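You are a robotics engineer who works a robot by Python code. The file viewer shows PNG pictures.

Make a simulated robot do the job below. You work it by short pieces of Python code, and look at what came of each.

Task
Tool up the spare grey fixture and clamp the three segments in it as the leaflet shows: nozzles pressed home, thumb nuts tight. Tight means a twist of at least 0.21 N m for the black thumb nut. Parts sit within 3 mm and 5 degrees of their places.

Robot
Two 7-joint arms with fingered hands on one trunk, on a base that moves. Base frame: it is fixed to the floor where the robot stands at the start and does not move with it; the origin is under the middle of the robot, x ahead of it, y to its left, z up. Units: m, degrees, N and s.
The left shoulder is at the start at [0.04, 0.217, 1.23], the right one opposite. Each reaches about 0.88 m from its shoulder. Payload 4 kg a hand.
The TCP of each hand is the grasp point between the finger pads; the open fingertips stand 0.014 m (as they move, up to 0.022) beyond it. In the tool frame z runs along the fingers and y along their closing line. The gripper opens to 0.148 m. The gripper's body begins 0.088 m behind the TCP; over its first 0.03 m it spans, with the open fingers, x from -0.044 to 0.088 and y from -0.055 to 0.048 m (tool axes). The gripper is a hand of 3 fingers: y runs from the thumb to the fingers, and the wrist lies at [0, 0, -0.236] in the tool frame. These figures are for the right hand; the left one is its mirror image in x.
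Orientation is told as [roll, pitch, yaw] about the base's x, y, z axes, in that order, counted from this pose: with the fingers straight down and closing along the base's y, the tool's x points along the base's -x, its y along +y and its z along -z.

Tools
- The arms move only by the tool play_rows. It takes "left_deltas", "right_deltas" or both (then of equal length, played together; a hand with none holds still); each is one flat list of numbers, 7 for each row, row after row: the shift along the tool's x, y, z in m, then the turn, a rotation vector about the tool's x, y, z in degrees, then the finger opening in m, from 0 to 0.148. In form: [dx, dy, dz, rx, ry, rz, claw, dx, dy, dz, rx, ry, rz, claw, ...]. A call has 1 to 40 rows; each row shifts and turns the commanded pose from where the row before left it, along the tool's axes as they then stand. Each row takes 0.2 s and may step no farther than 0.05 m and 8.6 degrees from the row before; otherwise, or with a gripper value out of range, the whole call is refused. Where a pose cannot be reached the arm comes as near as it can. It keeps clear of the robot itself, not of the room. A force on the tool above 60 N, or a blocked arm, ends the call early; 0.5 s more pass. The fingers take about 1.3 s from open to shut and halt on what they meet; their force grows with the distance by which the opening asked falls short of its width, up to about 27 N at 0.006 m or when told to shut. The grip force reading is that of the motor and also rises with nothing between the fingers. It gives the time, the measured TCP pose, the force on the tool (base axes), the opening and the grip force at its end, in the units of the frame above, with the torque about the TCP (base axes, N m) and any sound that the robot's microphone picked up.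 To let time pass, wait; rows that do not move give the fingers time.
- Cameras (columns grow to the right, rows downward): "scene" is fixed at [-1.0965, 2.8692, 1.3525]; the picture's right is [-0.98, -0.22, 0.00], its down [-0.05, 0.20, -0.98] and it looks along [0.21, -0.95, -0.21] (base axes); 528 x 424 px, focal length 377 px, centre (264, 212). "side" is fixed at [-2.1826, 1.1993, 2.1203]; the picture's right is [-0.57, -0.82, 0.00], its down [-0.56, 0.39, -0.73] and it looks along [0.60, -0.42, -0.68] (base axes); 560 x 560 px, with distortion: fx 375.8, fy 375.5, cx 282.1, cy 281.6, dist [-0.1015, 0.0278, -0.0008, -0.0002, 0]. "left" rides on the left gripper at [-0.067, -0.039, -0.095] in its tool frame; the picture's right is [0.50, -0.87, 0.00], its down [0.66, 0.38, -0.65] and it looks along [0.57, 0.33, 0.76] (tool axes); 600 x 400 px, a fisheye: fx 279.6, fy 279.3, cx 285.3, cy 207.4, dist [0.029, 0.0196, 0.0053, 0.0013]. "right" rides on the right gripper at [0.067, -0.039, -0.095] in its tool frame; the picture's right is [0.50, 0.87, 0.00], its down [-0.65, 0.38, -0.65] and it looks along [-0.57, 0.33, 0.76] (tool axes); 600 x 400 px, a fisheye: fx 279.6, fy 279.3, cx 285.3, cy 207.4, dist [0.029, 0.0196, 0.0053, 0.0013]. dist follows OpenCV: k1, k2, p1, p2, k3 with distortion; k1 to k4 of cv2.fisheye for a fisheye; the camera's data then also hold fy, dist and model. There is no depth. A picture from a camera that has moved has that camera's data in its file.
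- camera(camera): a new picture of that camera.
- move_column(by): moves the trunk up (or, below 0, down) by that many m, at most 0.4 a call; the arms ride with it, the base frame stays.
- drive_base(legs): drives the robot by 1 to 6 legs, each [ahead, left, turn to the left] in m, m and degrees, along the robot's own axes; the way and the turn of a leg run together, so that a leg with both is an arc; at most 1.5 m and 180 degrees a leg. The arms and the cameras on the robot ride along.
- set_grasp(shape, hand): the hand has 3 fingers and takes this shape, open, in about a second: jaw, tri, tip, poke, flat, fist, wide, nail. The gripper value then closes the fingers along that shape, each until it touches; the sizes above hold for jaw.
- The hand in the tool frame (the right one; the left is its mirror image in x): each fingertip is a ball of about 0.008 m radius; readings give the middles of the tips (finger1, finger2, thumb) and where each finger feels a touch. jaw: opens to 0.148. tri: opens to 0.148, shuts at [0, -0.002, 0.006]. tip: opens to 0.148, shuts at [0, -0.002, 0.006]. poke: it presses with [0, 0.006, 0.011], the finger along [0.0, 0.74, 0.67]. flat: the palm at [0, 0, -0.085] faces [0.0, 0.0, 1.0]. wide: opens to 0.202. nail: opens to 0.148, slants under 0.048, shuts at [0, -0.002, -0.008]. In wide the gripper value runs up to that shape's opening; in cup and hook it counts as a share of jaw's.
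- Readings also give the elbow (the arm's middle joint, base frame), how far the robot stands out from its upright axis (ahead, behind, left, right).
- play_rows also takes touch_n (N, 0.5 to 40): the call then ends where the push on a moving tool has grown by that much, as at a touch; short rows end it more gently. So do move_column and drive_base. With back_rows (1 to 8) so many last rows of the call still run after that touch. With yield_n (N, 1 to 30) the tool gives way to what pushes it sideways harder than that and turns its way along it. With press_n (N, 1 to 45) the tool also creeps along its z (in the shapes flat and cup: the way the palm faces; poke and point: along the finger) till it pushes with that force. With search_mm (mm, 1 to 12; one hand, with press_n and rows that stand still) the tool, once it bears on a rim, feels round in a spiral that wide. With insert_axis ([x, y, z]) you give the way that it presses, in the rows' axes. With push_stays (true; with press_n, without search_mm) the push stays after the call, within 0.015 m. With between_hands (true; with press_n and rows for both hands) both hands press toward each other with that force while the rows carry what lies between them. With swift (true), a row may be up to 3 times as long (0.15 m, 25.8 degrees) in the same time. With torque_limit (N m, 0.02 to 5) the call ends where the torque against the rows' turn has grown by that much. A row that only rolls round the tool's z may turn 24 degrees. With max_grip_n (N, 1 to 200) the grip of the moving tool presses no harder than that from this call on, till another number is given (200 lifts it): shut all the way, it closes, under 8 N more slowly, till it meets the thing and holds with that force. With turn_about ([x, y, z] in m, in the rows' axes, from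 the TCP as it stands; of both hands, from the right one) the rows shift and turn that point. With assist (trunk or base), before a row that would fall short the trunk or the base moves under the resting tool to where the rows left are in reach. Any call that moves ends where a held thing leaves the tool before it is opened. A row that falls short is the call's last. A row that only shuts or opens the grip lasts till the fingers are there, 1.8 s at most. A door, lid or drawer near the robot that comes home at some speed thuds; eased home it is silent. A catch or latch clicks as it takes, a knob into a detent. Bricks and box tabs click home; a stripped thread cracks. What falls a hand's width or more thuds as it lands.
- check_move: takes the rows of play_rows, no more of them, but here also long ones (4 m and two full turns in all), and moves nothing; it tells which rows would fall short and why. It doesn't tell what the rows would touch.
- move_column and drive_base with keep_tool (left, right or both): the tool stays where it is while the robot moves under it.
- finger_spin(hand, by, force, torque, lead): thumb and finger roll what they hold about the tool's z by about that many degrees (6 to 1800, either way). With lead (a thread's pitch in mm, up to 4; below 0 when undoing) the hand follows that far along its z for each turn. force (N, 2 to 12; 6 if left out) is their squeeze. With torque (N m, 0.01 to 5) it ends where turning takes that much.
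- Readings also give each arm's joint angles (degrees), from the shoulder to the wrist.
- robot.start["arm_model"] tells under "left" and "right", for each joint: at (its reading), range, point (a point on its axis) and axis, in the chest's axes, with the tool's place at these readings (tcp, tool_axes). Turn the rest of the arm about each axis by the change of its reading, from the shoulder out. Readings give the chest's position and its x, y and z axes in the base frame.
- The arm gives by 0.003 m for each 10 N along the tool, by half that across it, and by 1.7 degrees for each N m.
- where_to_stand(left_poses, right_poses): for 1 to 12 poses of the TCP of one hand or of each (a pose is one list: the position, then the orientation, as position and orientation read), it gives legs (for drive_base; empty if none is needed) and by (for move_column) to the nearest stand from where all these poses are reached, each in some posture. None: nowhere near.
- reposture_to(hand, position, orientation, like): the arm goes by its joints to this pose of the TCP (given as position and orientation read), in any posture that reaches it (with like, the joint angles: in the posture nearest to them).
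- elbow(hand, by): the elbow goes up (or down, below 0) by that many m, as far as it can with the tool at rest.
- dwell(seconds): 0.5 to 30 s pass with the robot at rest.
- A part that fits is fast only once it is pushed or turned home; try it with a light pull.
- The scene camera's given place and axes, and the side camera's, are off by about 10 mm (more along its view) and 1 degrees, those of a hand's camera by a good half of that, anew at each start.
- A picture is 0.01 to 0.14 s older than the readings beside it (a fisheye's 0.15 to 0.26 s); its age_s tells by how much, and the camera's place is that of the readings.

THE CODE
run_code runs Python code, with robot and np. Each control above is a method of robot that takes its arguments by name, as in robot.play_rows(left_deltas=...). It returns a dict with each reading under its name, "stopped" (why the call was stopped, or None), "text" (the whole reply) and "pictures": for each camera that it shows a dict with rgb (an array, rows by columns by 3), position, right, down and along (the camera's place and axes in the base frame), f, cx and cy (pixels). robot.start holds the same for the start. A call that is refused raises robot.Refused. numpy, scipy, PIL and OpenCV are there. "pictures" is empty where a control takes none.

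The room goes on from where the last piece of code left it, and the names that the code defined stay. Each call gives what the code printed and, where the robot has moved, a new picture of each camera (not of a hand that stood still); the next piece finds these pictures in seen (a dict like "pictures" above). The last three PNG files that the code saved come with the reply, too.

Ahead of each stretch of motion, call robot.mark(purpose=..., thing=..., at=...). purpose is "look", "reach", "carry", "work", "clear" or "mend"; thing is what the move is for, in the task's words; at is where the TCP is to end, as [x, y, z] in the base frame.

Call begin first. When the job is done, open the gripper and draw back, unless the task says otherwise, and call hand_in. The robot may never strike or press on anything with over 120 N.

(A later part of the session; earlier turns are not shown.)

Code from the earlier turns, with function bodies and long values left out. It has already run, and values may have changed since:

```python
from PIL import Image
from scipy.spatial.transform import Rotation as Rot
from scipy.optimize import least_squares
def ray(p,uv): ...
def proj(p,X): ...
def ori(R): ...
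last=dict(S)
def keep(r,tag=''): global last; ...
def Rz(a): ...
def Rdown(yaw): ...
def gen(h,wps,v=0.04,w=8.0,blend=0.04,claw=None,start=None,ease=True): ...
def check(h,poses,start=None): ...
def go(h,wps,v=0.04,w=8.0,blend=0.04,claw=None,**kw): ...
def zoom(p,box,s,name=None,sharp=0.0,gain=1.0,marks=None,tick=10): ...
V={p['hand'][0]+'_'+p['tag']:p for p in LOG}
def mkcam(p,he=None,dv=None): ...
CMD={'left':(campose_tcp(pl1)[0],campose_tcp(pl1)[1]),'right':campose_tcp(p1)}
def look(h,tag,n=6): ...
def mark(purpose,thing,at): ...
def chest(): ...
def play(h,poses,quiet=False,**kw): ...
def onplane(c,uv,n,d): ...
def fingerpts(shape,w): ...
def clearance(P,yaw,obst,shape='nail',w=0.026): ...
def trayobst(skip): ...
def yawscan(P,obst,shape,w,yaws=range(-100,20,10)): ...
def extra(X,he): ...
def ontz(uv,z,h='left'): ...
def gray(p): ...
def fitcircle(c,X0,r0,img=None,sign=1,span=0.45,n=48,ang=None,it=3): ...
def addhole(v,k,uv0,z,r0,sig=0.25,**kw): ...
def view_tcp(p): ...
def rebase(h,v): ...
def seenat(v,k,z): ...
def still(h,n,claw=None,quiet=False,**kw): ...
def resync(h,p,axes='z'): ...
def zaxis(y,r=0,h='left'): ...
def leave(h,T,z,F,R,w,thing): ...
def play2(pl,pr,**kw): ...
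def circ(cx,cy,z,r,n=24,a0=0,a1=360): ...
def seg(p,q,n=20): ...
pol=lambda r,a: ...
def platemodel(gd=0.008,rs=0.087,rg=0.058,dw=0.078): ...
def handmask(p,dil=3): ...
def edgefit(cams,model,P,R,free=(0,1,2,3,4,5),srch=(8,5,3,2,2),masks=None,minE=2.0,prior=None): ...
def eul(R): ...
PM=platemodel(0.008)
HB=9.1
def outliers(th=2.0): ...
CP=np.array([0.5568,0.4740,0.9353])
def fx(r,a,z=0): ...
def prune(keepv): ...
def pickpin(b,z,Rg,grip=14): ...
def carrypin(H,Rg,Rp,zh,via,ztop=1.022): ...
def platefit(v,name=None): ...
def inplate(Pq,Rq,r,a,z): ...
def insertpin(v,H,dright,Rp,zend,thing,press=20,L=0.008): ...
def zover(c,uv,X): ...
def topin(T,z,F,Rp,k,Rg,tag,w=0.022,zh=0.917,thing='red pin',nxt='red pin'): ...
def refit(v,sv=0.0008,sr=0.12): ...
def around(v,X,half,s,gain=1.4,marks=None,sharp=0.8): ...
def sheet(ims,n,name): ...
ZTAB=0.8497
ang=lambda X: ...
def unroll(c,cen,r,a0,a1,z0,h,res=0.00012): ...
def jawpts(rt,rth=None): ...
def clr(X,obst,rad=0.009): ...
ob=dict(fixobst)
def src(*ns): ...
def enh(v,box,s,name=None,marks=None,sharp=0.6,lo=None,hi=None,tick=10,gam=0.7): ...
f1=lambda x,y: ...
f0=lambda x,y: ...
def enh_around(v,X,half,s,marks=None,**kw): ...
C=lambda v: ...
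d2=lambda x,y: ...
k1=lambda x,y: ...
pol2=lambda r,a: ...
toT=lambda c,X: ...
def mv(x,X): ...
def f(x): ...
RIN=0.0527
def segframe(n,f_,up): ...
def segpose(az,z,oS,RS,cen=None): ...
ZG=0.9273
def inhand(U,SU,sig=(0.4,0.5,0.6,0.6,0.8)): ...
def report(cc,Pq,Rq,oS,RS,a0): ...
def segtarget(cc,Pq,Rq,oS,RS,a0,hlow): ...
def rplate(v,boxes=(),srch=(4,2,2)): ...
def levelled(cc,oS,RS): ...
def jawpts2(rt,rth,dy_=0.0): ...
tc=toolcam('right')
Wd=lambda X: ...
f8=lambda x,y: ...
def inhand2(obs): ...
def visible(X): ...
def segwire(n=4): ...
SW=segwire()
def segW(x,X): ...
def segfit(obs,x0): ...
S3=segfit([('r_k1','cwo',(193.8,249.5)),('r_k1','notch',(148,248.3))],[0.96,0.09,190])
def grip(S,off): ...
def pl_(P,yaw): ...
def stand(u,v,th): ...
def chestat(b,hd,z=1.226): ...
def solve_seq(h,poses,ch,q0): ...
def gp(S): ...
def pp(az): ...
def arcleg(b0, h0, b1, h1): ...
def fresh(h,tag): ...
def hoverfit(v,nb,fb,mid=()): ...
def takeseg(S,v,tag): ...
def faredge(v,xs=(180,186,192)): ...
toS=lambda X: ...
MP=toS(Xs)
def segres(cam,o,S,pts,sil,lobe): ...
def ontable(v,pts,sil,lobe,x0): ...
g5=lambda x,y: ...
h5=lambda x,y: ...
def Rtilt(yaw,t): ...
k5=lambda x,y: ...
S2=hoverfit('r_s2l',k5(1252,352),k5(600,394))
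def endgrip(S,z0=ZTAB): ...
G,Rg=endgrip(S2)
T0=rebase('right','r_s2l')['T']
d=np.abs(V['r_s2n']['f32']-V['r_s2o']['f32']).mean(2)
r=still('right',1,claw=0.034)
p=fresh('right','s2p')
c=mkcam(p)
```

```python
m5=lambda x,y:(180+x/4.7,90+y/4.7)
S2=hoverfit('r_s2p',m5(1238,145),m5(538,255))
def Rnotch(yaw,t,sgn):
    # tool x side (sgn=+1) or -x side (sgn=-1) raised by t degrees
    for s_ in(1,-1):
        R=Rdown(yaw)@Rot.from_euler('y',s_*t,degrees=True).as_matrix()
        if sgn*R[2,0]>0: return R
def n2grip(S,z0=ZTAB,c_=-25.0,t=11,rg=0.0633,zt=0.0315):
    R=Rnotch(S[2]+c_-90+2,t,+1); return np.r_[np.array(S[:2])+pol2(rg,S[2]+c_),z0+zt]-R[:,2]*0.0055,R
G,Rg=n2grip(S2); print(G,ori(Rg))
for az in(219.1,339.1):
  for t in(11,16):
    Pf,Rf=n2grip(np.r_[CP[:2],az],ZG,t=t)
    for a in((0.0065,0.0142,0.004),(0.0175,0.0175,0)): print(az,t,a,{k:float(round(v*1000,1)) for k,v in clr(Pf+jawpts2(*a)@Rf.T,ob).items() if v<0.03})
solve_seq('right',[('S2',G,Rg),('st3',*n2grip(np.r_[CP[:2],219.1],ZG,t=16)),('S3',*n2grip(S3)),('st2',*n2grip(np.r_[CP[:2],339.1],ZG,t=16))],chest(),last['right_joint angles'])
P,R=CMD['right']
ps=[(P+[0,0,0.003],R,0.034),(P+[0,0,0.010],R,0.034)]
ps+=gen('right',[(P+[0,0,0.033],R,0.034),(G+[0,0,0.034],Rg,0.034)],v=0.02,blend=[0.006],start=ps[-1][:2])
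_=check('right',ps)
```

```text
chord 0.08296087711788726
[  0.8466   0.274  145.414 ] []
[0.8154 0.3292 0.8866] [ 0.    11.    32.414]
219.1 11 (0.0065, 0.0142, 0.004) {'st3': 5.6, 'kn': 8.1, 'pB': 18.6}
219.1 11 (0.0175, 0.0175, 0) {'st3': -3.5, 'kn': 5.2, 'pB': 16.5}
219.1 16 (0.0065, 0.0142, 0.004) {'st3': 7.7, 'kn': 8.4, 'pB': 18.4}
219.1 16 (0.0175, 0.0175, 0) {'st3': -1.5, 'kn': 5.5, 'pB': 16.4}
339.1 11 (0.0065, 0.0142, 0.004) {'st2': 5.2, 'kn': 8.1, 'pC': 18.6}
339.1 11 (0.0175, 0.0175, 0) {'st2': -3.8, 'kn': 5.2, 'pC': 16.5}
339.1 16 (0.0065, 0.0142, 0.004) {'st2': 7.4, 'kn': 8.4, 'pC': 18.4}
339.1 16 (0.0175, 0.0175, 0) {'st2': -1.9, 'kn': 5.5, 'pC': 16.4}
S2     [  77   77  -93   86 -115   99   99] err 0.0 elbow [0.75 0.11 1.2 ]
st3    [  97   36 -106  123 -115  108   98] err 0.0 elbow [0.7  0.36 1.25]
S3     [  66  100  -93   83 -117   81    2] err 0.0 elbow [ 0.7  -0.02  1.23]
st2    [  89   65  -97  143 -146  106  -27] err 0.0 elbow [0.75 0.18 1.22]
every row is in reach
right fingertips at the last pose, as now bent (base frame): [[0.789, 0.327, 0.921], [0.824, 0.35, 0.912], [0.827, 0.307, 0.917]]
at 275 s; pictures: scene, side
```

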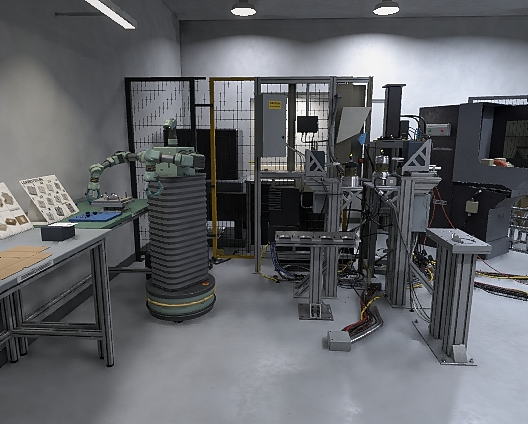

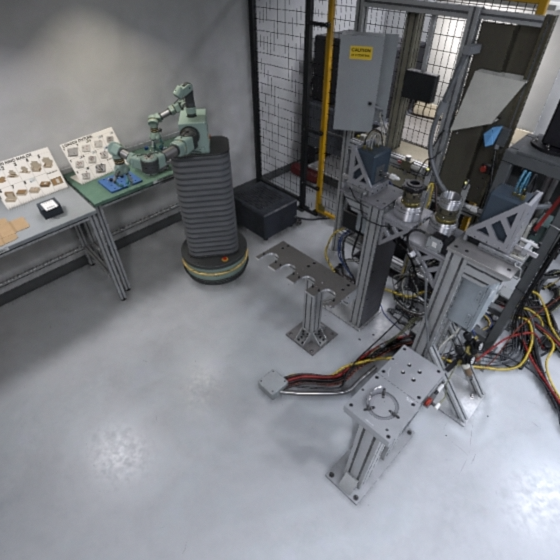

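```python
mark('mend','segment',G)
play('right',ps)
p=fresh('right','s2q'); c=mkcam(p)
enh('r_s2q',(180,0,440,220),5,'a.png',marks=proj(c,segW(S2,SW)))
```

```text
t=277.9 right pos=[0.8162, 0.3285, 0.922] ori=[0.2, 10.7, 33.0] F=[-0.5, 0.6, 0.7] T=[0.01, -0.01, 0.01] w=0.0347 g=0.0 | stopped: None | J [88.1, 79.2, -100.4, 88.7, -115.4, 103.4, 96.9] 
   right joints allow a turn about the tool's z of: [70.0, -270.0]
 look s2q cam-cmd mm [ 1.16  0.84 -1.26] deg [ 0.43 -0.09  0.37] | read-cmd [0.66 0.05 0.1 ] [ 0.33 -0.15  0.35]
at 278 s; pictures: scene, right, side, a.png
```

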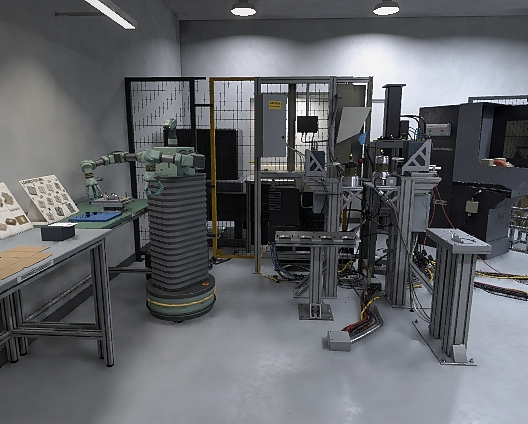

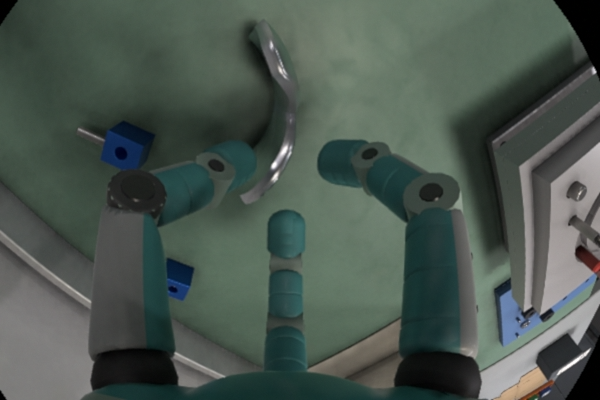

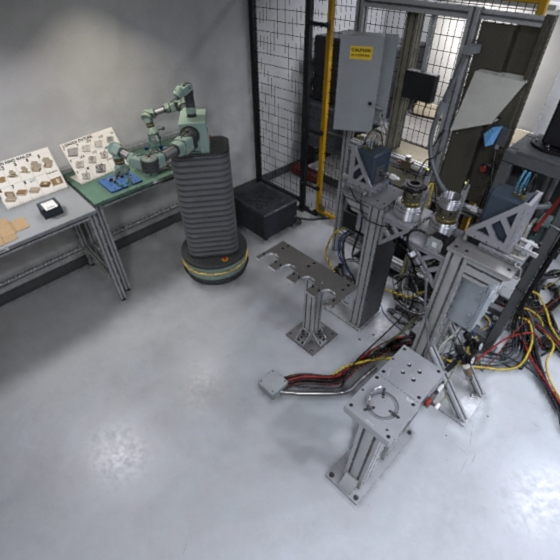

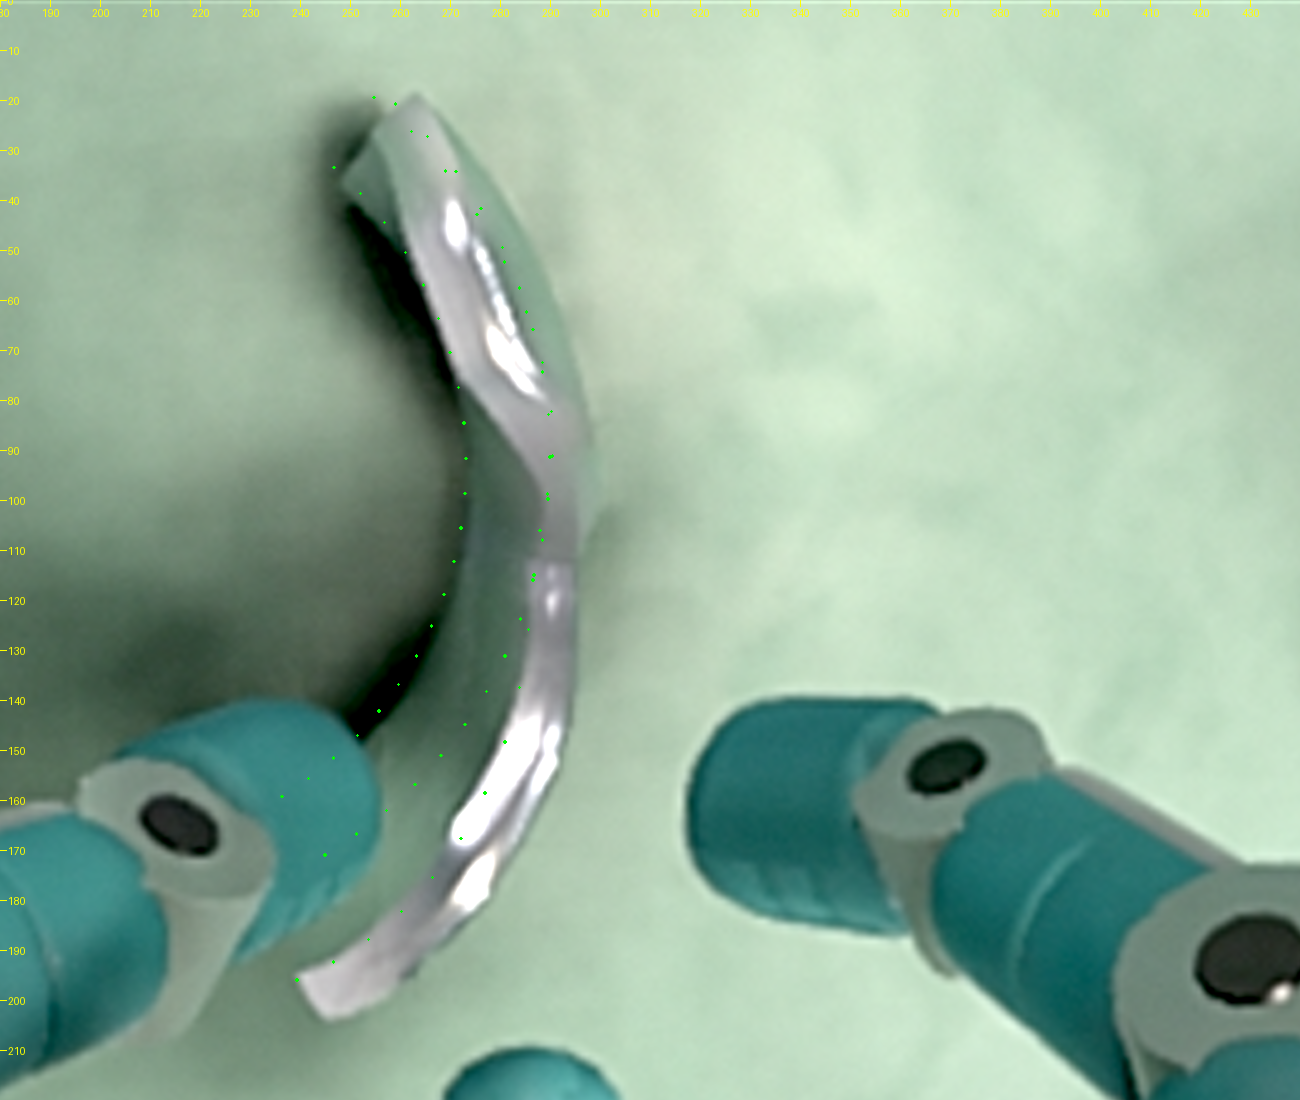

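```python
FTI=np.r_[pol2(0.0585,-52.7),0.0406]; FTO=np.r_[pol2(0.0655,-52.9),0.0409]
def n2res(cam,o,S,nb,ft,fo,foot):
    e=[(proj(cam,o+S@MP[0])-np.array(nb))/0.5,(proj(cam,o+S@FTI)-np.array(ft))/0.7,(proj(cam,o+S@FTO)-np.array(fo))/0.9]
    cu=proj(cam,np.array([np.r_[pol2(RIN-0.0005,a),0] for a in np.linspace(52.5,-52.5,60)])@S.T+o); out=[]
    for q_ in foot:
        i=min(np.argmin(np.linalg.norm(cu-q_,axis=1)),58); t=cu[i+1]-cu[i]; t/=np.linalg.norm(t); out.append((np.array(q_)-cu[i])@[-t[1],t[0]]/0.6)
    return np.r_[np.concatenate(e),out]
def n2table(v,nb,ft,fo,foot,x0):
    c=C(v); s=least_squares(lambda x:np.r_[n2res(c,np.array([x[0],x[1],ZTAB+x[3]]),Rz(x[2]),nb,ft,fo,foot),x[3]/0.0007],np.r_[x0,0],x_scale=[1e-3,1e-3,1,1e-3]); print(s.x,np.round(s.fun,1))
    return s.x[:3],c['RT'].T@(np.array([s.x[0],s.x[1],ZTAB+s.x[3]])-c['T']),c['RT'].T@Rz(s.x[2])
n5=lambda x,y:(180+x/5,y/5)
S2,_,_=n2table('r_s2q',n5(341,183),n5(296,975),n5(328,1020),[n5(395,238),n5(470,450),n5(452,590),n5(425,660),n5(368,735)],S2)
G,Rg=n2grip(S2,rg=0.0645)
T0=rebase('right','r_s2q')['T']; print(T0,G)
mark('mend','segment',G)
go('right',[((G[0],G[1],0.910),Rg),(G,Rg)],v=0.012,blend=[0.008],quiet=True)
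r=still('right',1,claw=0.0); print(r['right_fingertips'])
r=still('right',2); print(r['right_fingertips'])
look('right','s2r')
enh('r_s2r',(180,10,380,260),5,'a.png')
```

```text
[  0.8464   0.2758 145.2698  -0.0007] [ 1.  -1.2  0.4  0.8  0.3  0.8 -1.1 -0.3  0.  -0.8  0.1 -1. ]
[0.816  0.3294 0.9203] [0.8148 0.332  0.8866]
t=281.0 right pos=[0.8139, 0.3337, 0.8887] ori=[0.2, 10.8, 32.9] F=[0.7, 0.4, -0.1] T=[-0.01, 0.01, 0.0] w=0.0127 g=26.9 | stopped: None | J [86.5, 77.4, -105.0, 87.3, -111.5, 95.2, 100.1] 
   right_mean force: [-0.13, 0.22, 0.03] 
   right_touch: [[0.0032, 0.0016, 0.0039], [-0.0037, 0.0004, 0.0049], [-0.0003, -0.0107, 0.0058]] 
   right joints allow a turn about the tool's z of: [70.0, -270.0]
[[0.006, 0.0055, 0.004], [-0.0055, 0.0051, 0.0039], [-0.0003, -0.0159, 0.0057]]
t=281.5 right pos=[0.8143, 0.3333, 0.8881] ori=[0.2, 10.7, 32.9] F=[0.1, 0.2, -0.2] T=[0.0, 0.0, -0.01] w=0.0131 g=27.3 | stopped: None | J [86.5, 77.4, -105.0, 87.3, -111.5, 95.2, 100.2] 
   right_mean force: [0.23, 0.42, -0.01] 
   right_touch: [-, [-0.0023, 0.0022, 0.0045], [-0.0001, -0.01, 0.0052]] 
   right joints allow a turn about the tool's z of: [70.0, -270.0]
[[0.0046, 0.0048, 0.0027], [-0.005, 0.0054, 0.0039], [0.0001, -0.0138, 0.0049]]
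 look s2r cam-cmd mm [-0.81  0.16 -0.05] deg [ 0.32 -0.18  0.53] | read-cmd [-0.46  1.28  1.5 ] [ 0.33 -0.15  0.59]
at 282 s; pictures: scene, right, side, a.png
```

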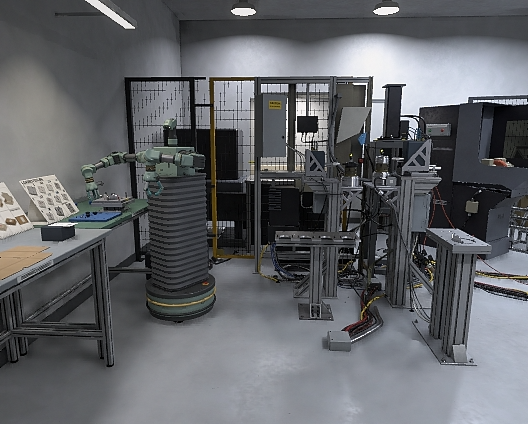

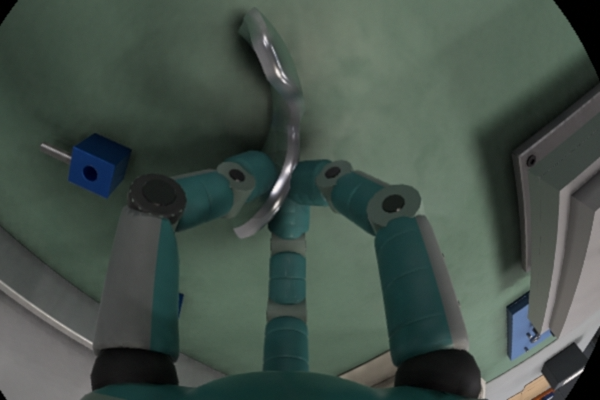

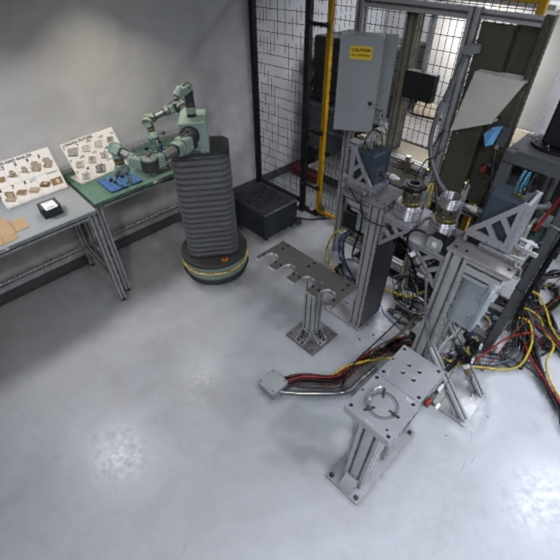

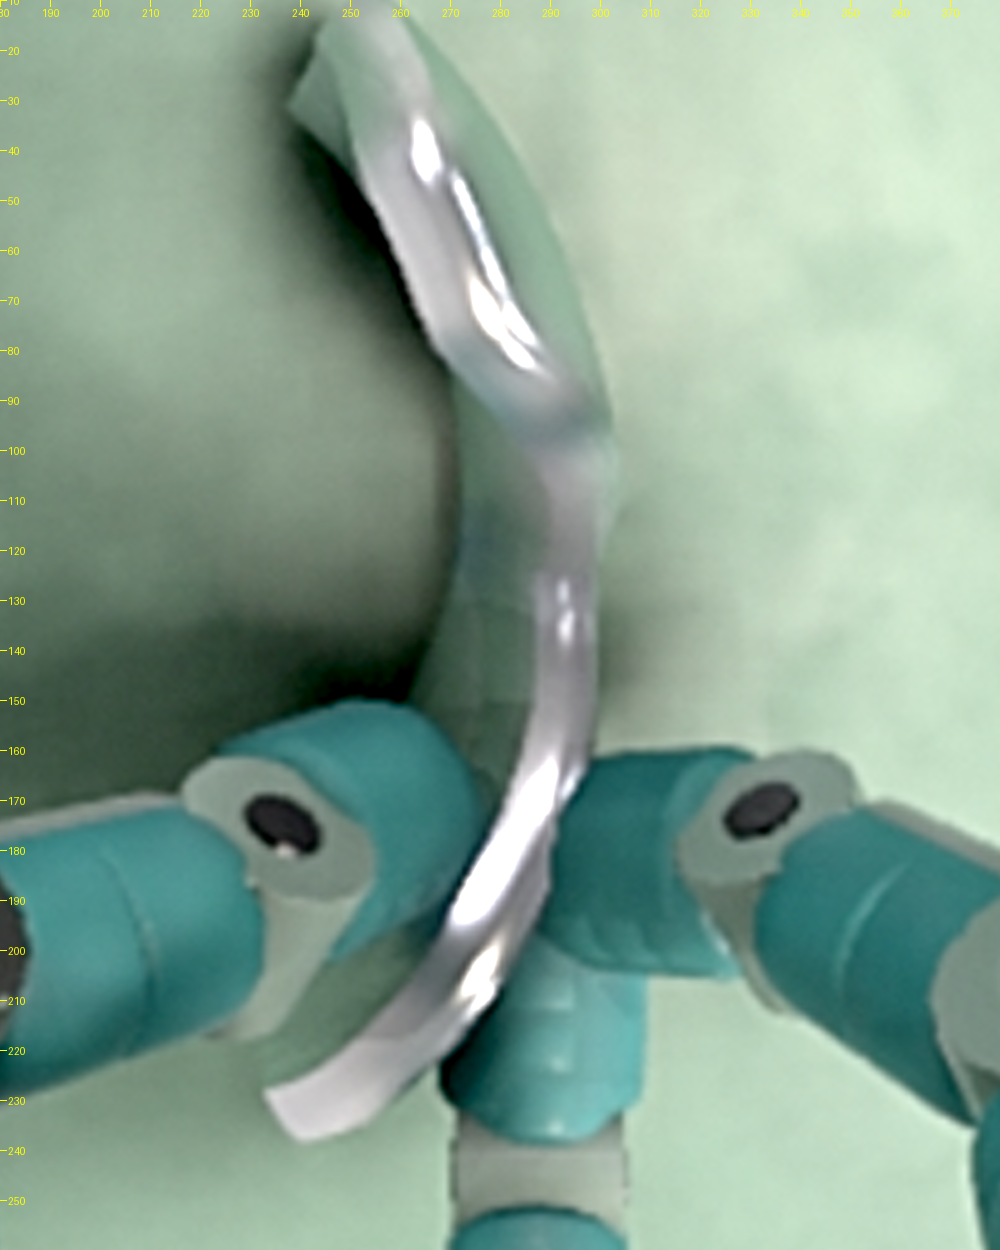

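```python
mark('carry','segment',G+[0,0,0.015])
play('right',[(G+[0,0,dz],Rg,0.0) for dz in(0.001,0.004,0.008,0.012,0.015)])
fresh('right','s2s'); print(last['right_fingertips'],last['right_touch'])
r=keep(robot.dwell(seconds=0.7)); look('right','s2t'); print(r['right_fingertips'],r['right_mean force'],r['right_gripper_force'],r['right_touch'])
d=np.abs(V['r_s2s']['f32']-V['r_s2t']['f32']).mean(2); Image.fromarray(np.clip(d[0:260,150:410]*6,0,255).astype(np.uint8)).resize((780,780)).save('b.png')
enh('r_s2t',(180,0,380,260),5,'a.png')
```

```text
t=283.1 right pos=[0.8154, 0.3321, 0.9034] ori=[0.4, 10.5, 33.0] F=[-0.4, 0.4, -3.9] T=[0.09, -0.02, 0.02] w=0.0131 g=26.9 | stopped: None | J [88.5, 78.2, -104.4, 88.1, -112.7, 98.2, 99.0] 
   right_touch: [-, -, [0.0007, -0.0094, 0.0051]] 
   right joints allow a turn about the tool's z of: [70.0, -270.0]
 look s2s cam-cmd mm [-0.89  0.85  0.06] deg [ 0.41 -0.23  0.59] | read-cmd [-1.46 -0.52  1.2 ] [ 0.6  -0.21  0.66]
[[0.0046, 0.0048, 0.0027], [-0.005, 0.0054, 0.0039], [0.0004, -0.0153, 0.0045]] [None, None, [-0.0005, -0.0101, 0.0049]]
 look s2t cam-cmd mm [-0.9   0.84  0.06] deg [ 0.41 -0.23  0.6 ] | read-cmd [-1.46 -0.52  1.2 ] [ 0.6  -0.21  0.66]
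[[0.0046, 0.0048, 0.0027], [-0.005, 0.0054, 0.0039], [0.0004, -0.0153, 0.0045]] [0.08, -0.15, -3.22] 27.1 [None, None, [-0.0006, -0.0104, 0.0045]]
at 284 s; pictures: scene, right, side, b.png, a.png
```

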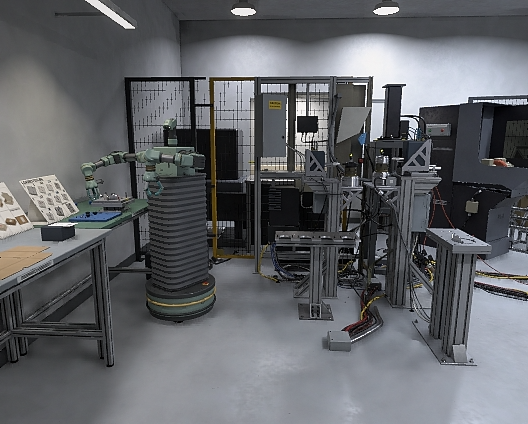

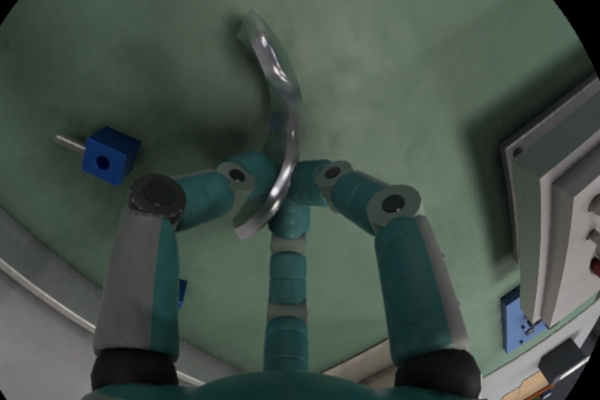

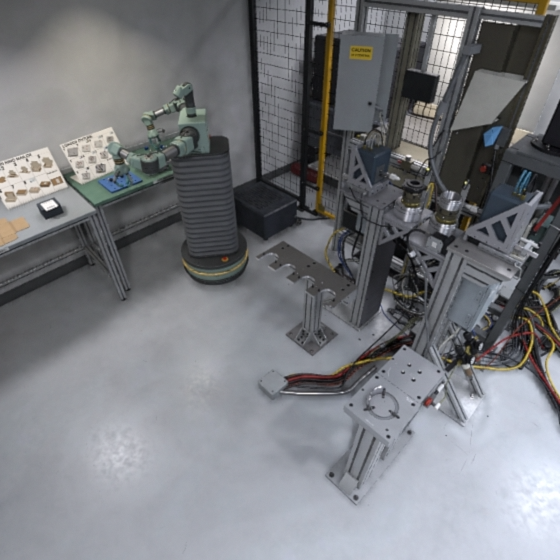

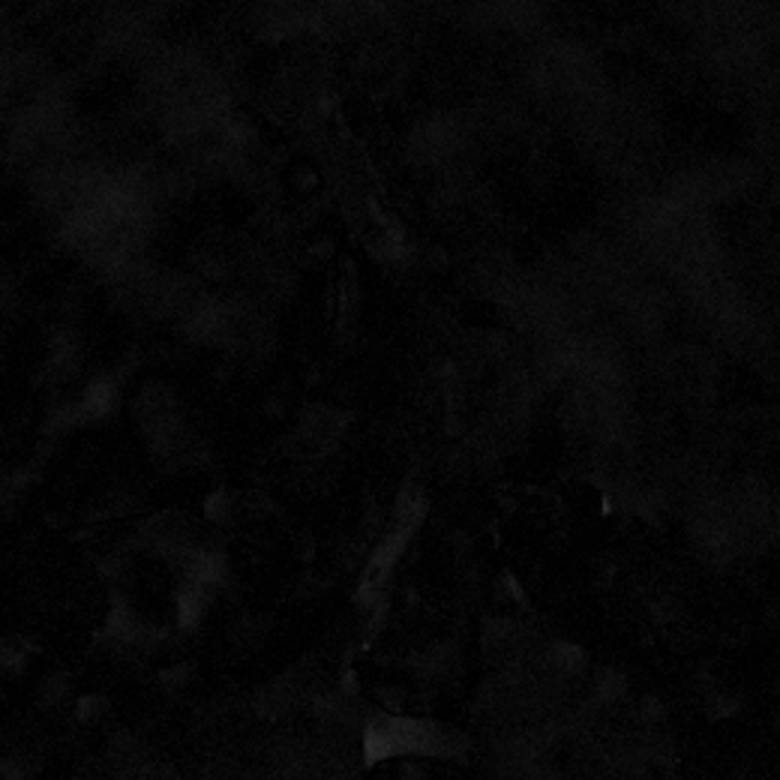

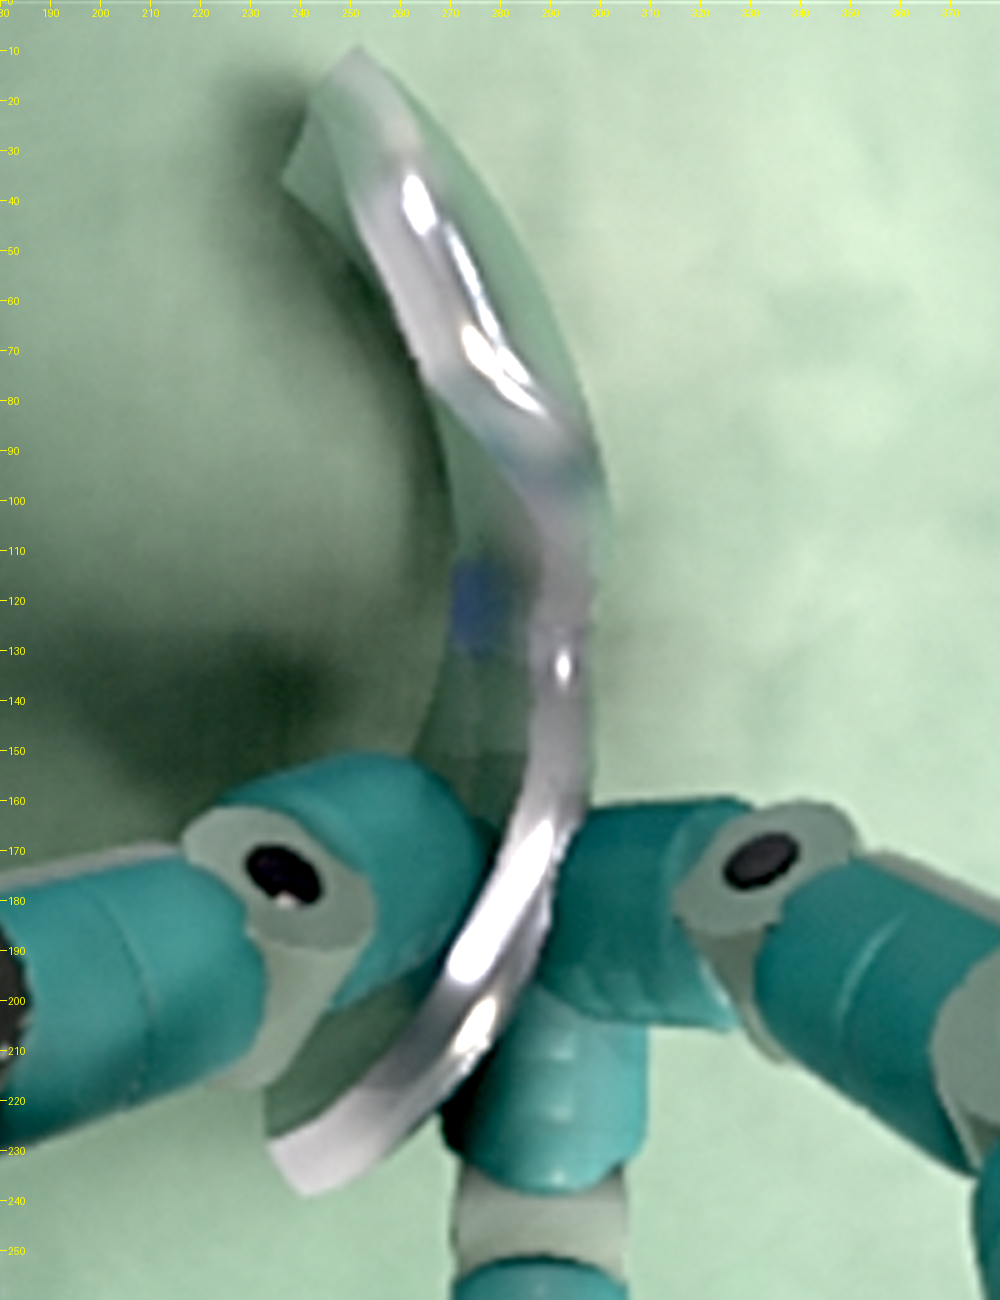

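```python
a=enh('r_s2r',(228,0,278,55),12,None,lo=40,hi=170); b=enh('r_s2t',(228,0,278,55),12,None,lo=40,hi=170)
c=enh('r_s2r',(222,205,272,250),12,None,lo=40,hi=190); d=enh('r_s2t',(222,205,272,250),12,None,lo=40,hi=190)
W=Image.new('RGB',(1200,1200)); W.paste(a,(0,0)); W.paste(b,(600,0)); W.paste(c,(0,660)); W.paste(d,(600,660)); W.save('a.png')
```

```text
at 284 s; pictures: a.png
```

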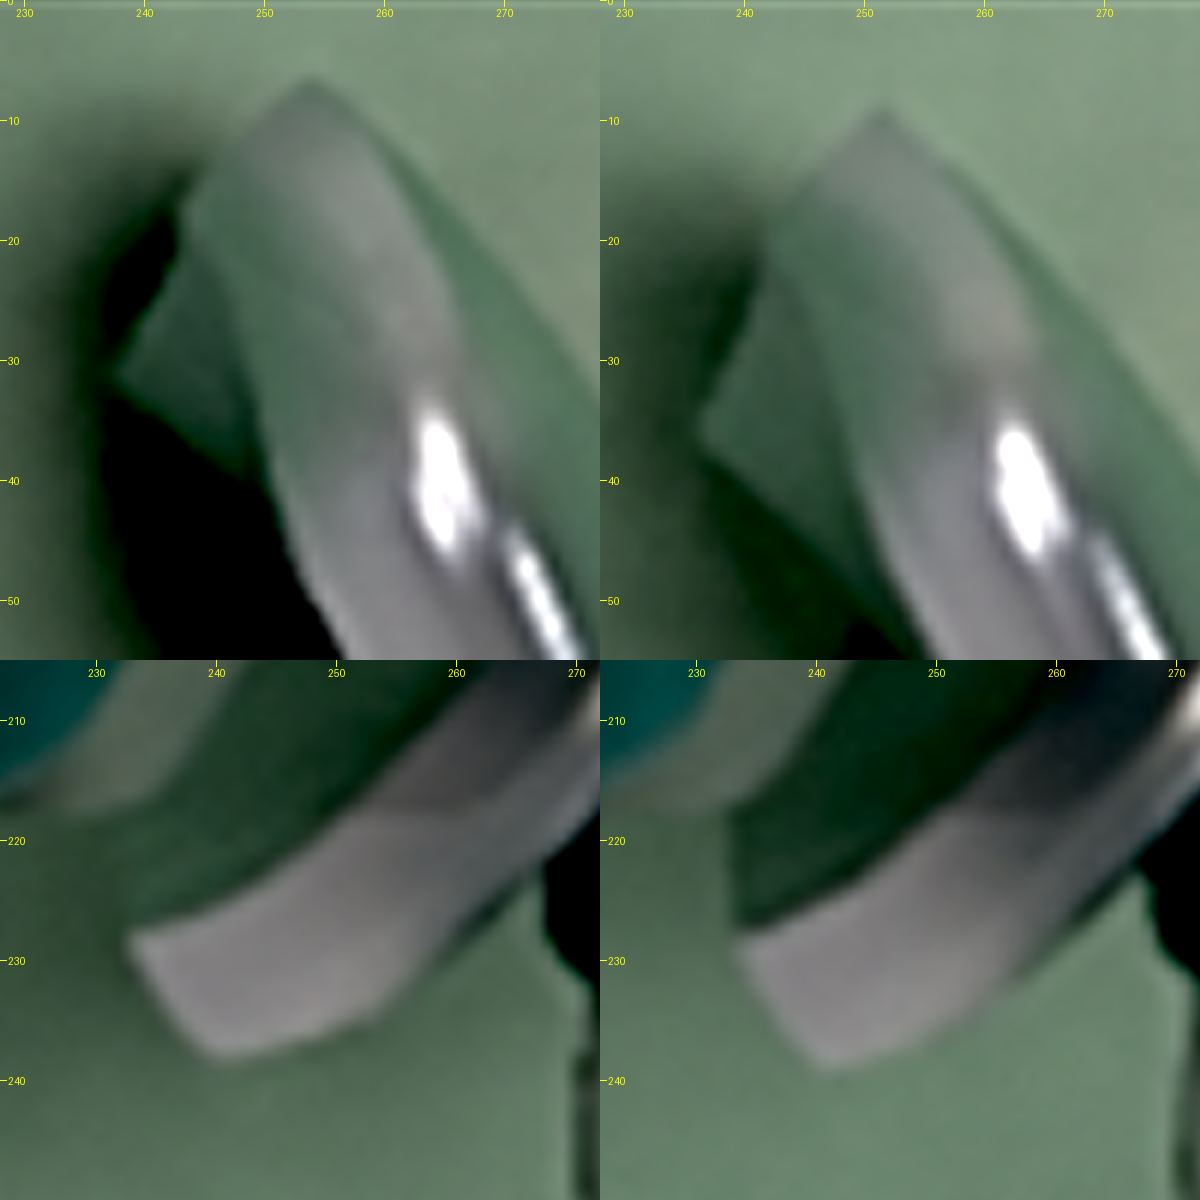

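```python
ta=lambda x,y:np.array([228+(x%600)/12,y/12]); tb=lambda x,y:np.array([222+(x%600)/12,205+(y-660)/12])
pre=dict(nb=ta(110,380),top=ta(312,73),ft=tb(124,935),fo=tb(217,1066))
post=dict(nb=ta(696,435),top=ta(885,103),ft=tb(733,943),fo=tb(825,1076))
footpre=[(271.6,96),(271,126),(262.4,150)]
def n2inhand(vpre,pre,footpre,S):
    Sx,o_,S_=n2table(vpre,pre['nb'],pre['ft'],pre['fo'],footpre,S)
    # 3D points exactly on their rays
    def onray(uv,X):
        d=ray(tc,uv); return tc['position']+d*((X-tc['position'])@d)
    X={'nb':onray(pre['nb'],o_+S_@MP[0]),'top':onray(pre['top'],o_+S_@np.r_[pol2(0.0645,53),0.029]),'ft':onray(pre['ft'],o_+S_@FTI),'fo':onray(pre['fo'],o_+S_@FTO)}
    return o_,S_,X
def n2sag(o_,S_,X,post):
    s=least_squares(lambda x:np.r_[np.concatenate([(proj(tc,mv(x,X[k]))-post[k])/0.35 for k in post]),x[:3]/0.0005],np.zeros(6),x_scale=1e-3)
    print('shift',np.round(s.x[:3]*1000,2),'turn',np.round(np.degrees(s.x[3:]),2),np.round(s.fun,1),'sd',np.round(np.sqrt(np.diag(np.linalg.inv(s.jac.T@s.jac)))[3:]*57.3,2))
    return mv(s.x,o_),Rot.from_rotvec(s.x[3:]).as_matrix()@S_
o_,S_,X_=n2inhand('r_s2r',pre,footpre,S2)
oS,RS=n2sag(o_,S_,X_,post)
Pt,Rt=segpose(HB+210,ZG,oS,RS); print(Pt,ori(Rt))
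for a in((0.0065,0.0145,0.0025),(0.0165,0.0165,0)): print(a,{k:float(round(v*1000,1)) for k,v in clr(Pt+jawpts2(*a)@Rt.T,ob).items() if v<0.03})
P=CMD['right'][0]
ps=gen('right',[((P[0],P[1],0.96),Rg),((P[0]-0.07,P[1]+0.02,1.04),Rz(15)@Rg),((Pt[0],Pt[1],1.04),Rt),(Pt+[0,0,0.036],Rt)],v=0.024,w=4.5,blend=[0.04,0.05,0.02])
print(len(ps)); _=check('right',ps)
# lowest clearance of the segment over the fixture's tall parts along the way
worst={}
for p_,R_,_c in ps:
    for k,v in clr(p_+(SW@RS.T+oS)@R_.T,ob,rad=0).items(): worst[k]=min(worst.get(k,9),v)
print({k:round(float(v)*1000) for k,v in worst.items()})
```

```text
[  0.8478   0.2778 147.2179  -0.0004] [ 1.7 -0.2  1.4  1.8  1.8  0.5 -0.4 -2.2 -2.7 -0.6]
shift [0.11 0.03 0.22] turn [-1.3  -2.85 -1.05] [ 0.1 -0.1 -0.   0.  -0.4 -0.2  0.3  0.4  0.2  0.1  0.4] sd [0.36 0.53 0.19]
[0.4943 0.4596 0.9651] [ -1.3457  13.527  103.6473]
(0.0065, 0.0145, 0.0025) {'st3': 7.4, 'kn': 9.4, 'pB': 19.4}
(0.0165, 0.0165, 0) {'st3': -0.7, 'kn': 7.6, 'pB': 16.5}
22
every row is in reach
right fingertips at the last pose, as now bent (base frame): [[0.49, 0.45, 1.001], [0.486, 0.459, 0.998], [0.507, 0.46, 1.0]]
{'st1': 78, 'st2': 26, 'st3': 19, 'kn': 30, 'pA': 73, 'pB': 10, 'pC': 10}
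at 284 s; pictures: scene, side
```

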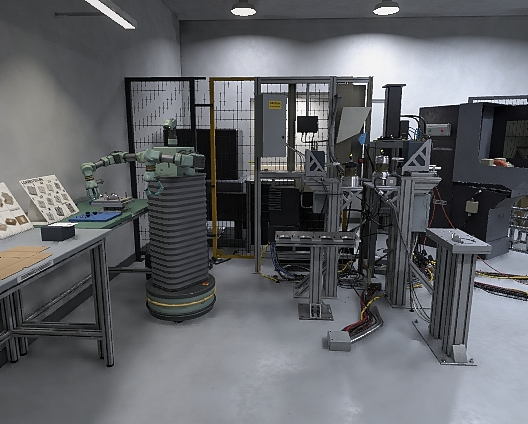

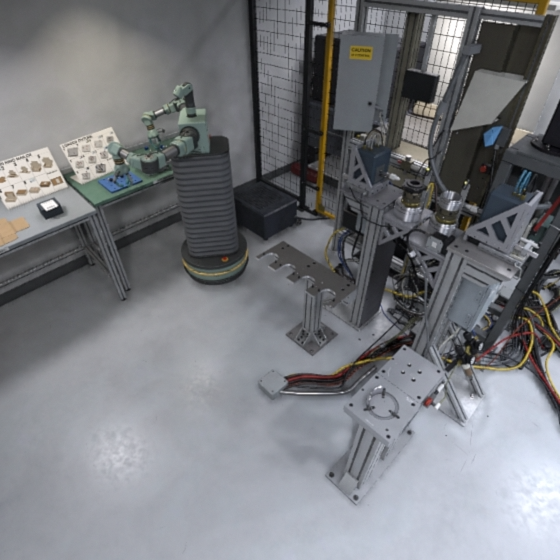

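```python
mark('carry','segment',Pt)
play('right',ps)
p=fresh('right','s2u')
cc,Pq,Rq=rplate('r_s2u',[(232,0,305,245)],srch=(5,3,2,2))
report(cc,Pq,Rq,oS,RS,210)
zoom(p,(60,0,480,280),3.4,'a.png',0.5,gain=1.3,marks=np.r_[proj(cc,PM[0]@Rq.T+Pq),[post[k] for k in post]])
```

```text
t=289.9 right pos=[0.4931, 0.4572, 1.0032] ori=[-1.5, 13.0, 103.8] F=[0.1, -0.5, -3.2] T=[0.05, 0.07, 0.03] w=0.0129 g=26.7 | stopped: None | J [96.4, 39.0, -95.4, 127.6, -118.0, 117.8, 98.4] 
   right_touch: [-, -, [0.0002, -0.01, 0.0054]] 
   right joints allow a turn about the tool's z of: [100.0, -270.0]
 look s2u cam-cmd mm [-0.69 -2.35 -0.43] deg [0.41 0.06 0.03] | read-cmd [-1.06 -2.35  1.88] [ 0.35 -0.07  0.09]
plate [-0.6  0.2 -0.3] [0.   0.   9.02] (94, 124, 0.27)
ccw in r 53.9 da 0.17 h 36.4
ccw out r 64.6 da 0.17 h 36.4
mid in r 53.4 da 1.19 h 36.5
mid out r 64.1 da 1.01 h 36.5
cw in r 52.4 da 1.41 h 36.9
cw out r 63.1 da 1.19 h 36.9
at 290 s; pictures: scene, right, side, a.png
```

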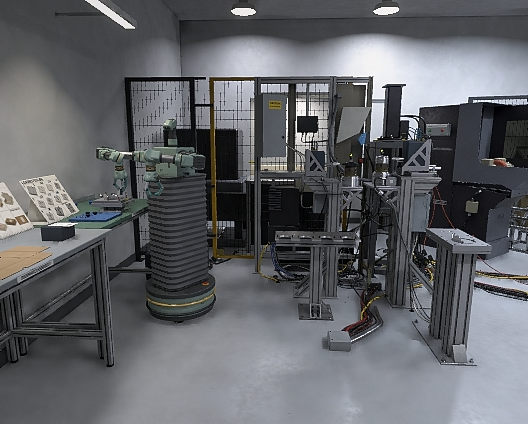

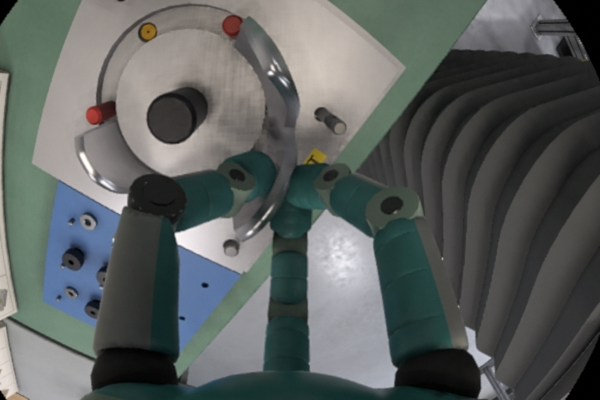

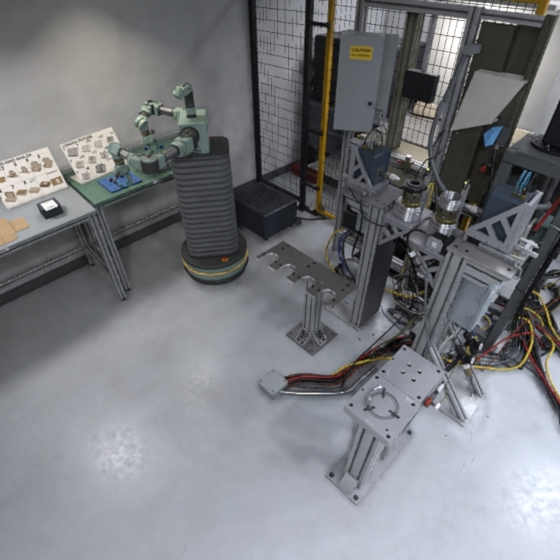

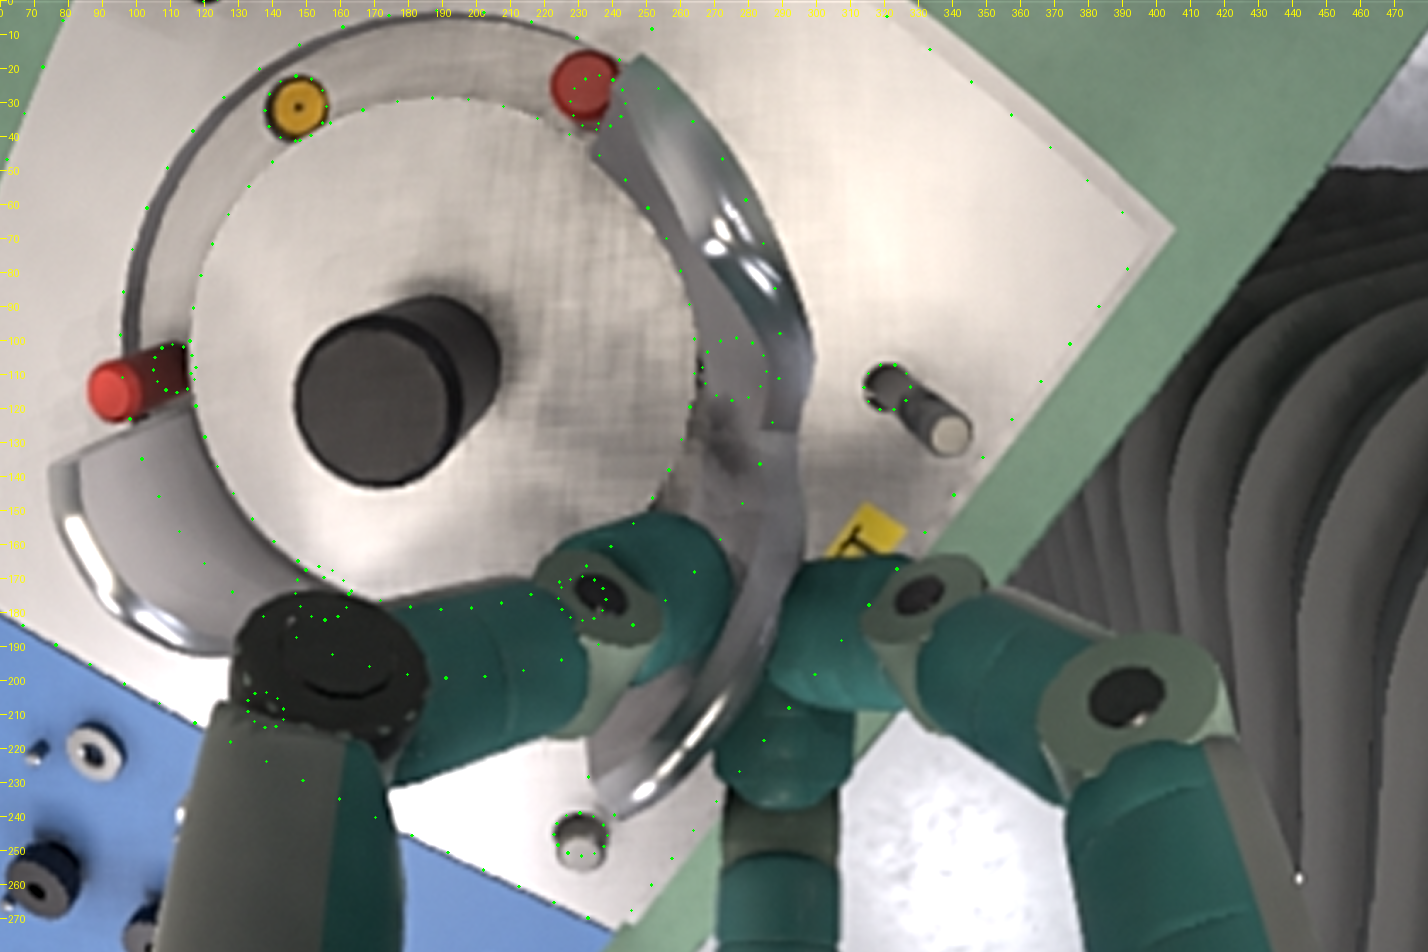

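```python
a=enh('r_s2u',(218,5,268,60),12,None,lo=40,hi=200)
c=enh('r_s2u',(222,205,272,250),12,None,lo=40,hi=220)
W=Image.new('RGB',(1200,660)); W.paste(a,(0,0)); W.paste(c,(600,0)); W.save('a.png')
print(last['right_fingertips'])
```

```text
[[0.0039, 0.0042, 0.0017], [-0.0027, 0.0052, 0.0027], [0.0002, -0.015, 0.0051]]
at 290 s; pictures: a.png
```

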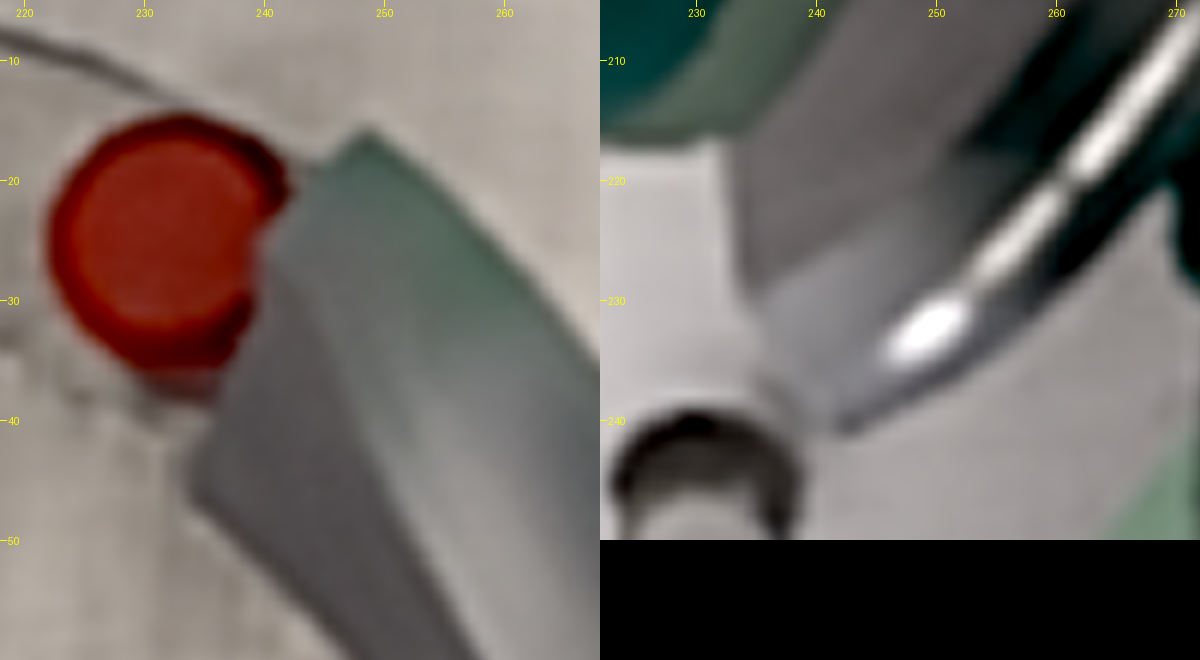

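```python
post=dict(nb=np.array([233.6,45.4]),top=np.array([248.7,15.5]),ft=np.array([234.3,230.3]),fo=np.array([241.8,241.7]))
oS,RS=n2sag(o_,S_,X_,post)
report(cc,Pq,Rq,oS,RS,210)
for nm,X in(('ccw top',np.r_[pol2(0.0645,53),0.029]),('ccw 20',np.r_[pol2(0.058,52.5),0.02]),('cw top',FTI),('cw 20',np.r_[pol2(0.058,-52.5),0.02])):
    Y=Rq.T@(cc['T']+cc['RT']@(oS+RS@X)-Pq); print(nm,'r %.1f a %.1f h %.1f'%(np.hypot(*Y[:2])*1000,np.degrees(np.arctan2(Y[1],Y[0]))%360-210,(Y[2]+0.008)*1000))
print(segtarget(cc,Pq,Rq,oS,RS,210,0.0)); oL,RL=levelled(cc,oS,RS); print(segtarget(cc,Pq,Rq,oL,RL,210,0.0))
print('tilt',np.degrees(np.arccos((cc['RT']@RS)[2,2])))
```

```text
shift [-0.28  0.28  0.72] turn [-2.89 -8.41 -2.4 ] [ 0.2  0.5 -0.1 -1.  -1.1 -0.3  0.9  0.8 -0.6  0.6  1.4] sd [0.36 0.52 0.22]
ccw in r 49.4 da -1.56 h 29.5
ccw out r 60.1 da -1.10 h 28.5
mid in r 52.7 da -3.00 h 33.6
mid out r 63.4 da -2.30 h 33.4
cw in r 55.6 da -1.11 h 38.4
cw out r 66.2 da -0.71 h 39.2
ccw top r 63.9 a 53.4 h 57.2
ccw 20 r 56.6 a 52.3 h 48.9
cw top r 58.3 a -50.6 h 79.2
cw 20 r 59.3 a -51.9 h 58.6
(array([ 0.002 , -0.0017, -0.029 ]), np.float64(-1.2412119438836173))
(array([ 0.0002,  0.0015, -0.0361]), np.float64(-1.1964992404387564))
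tilt 6.1651794227999
at 290 s; pictures: none, as the robot has not moved
```

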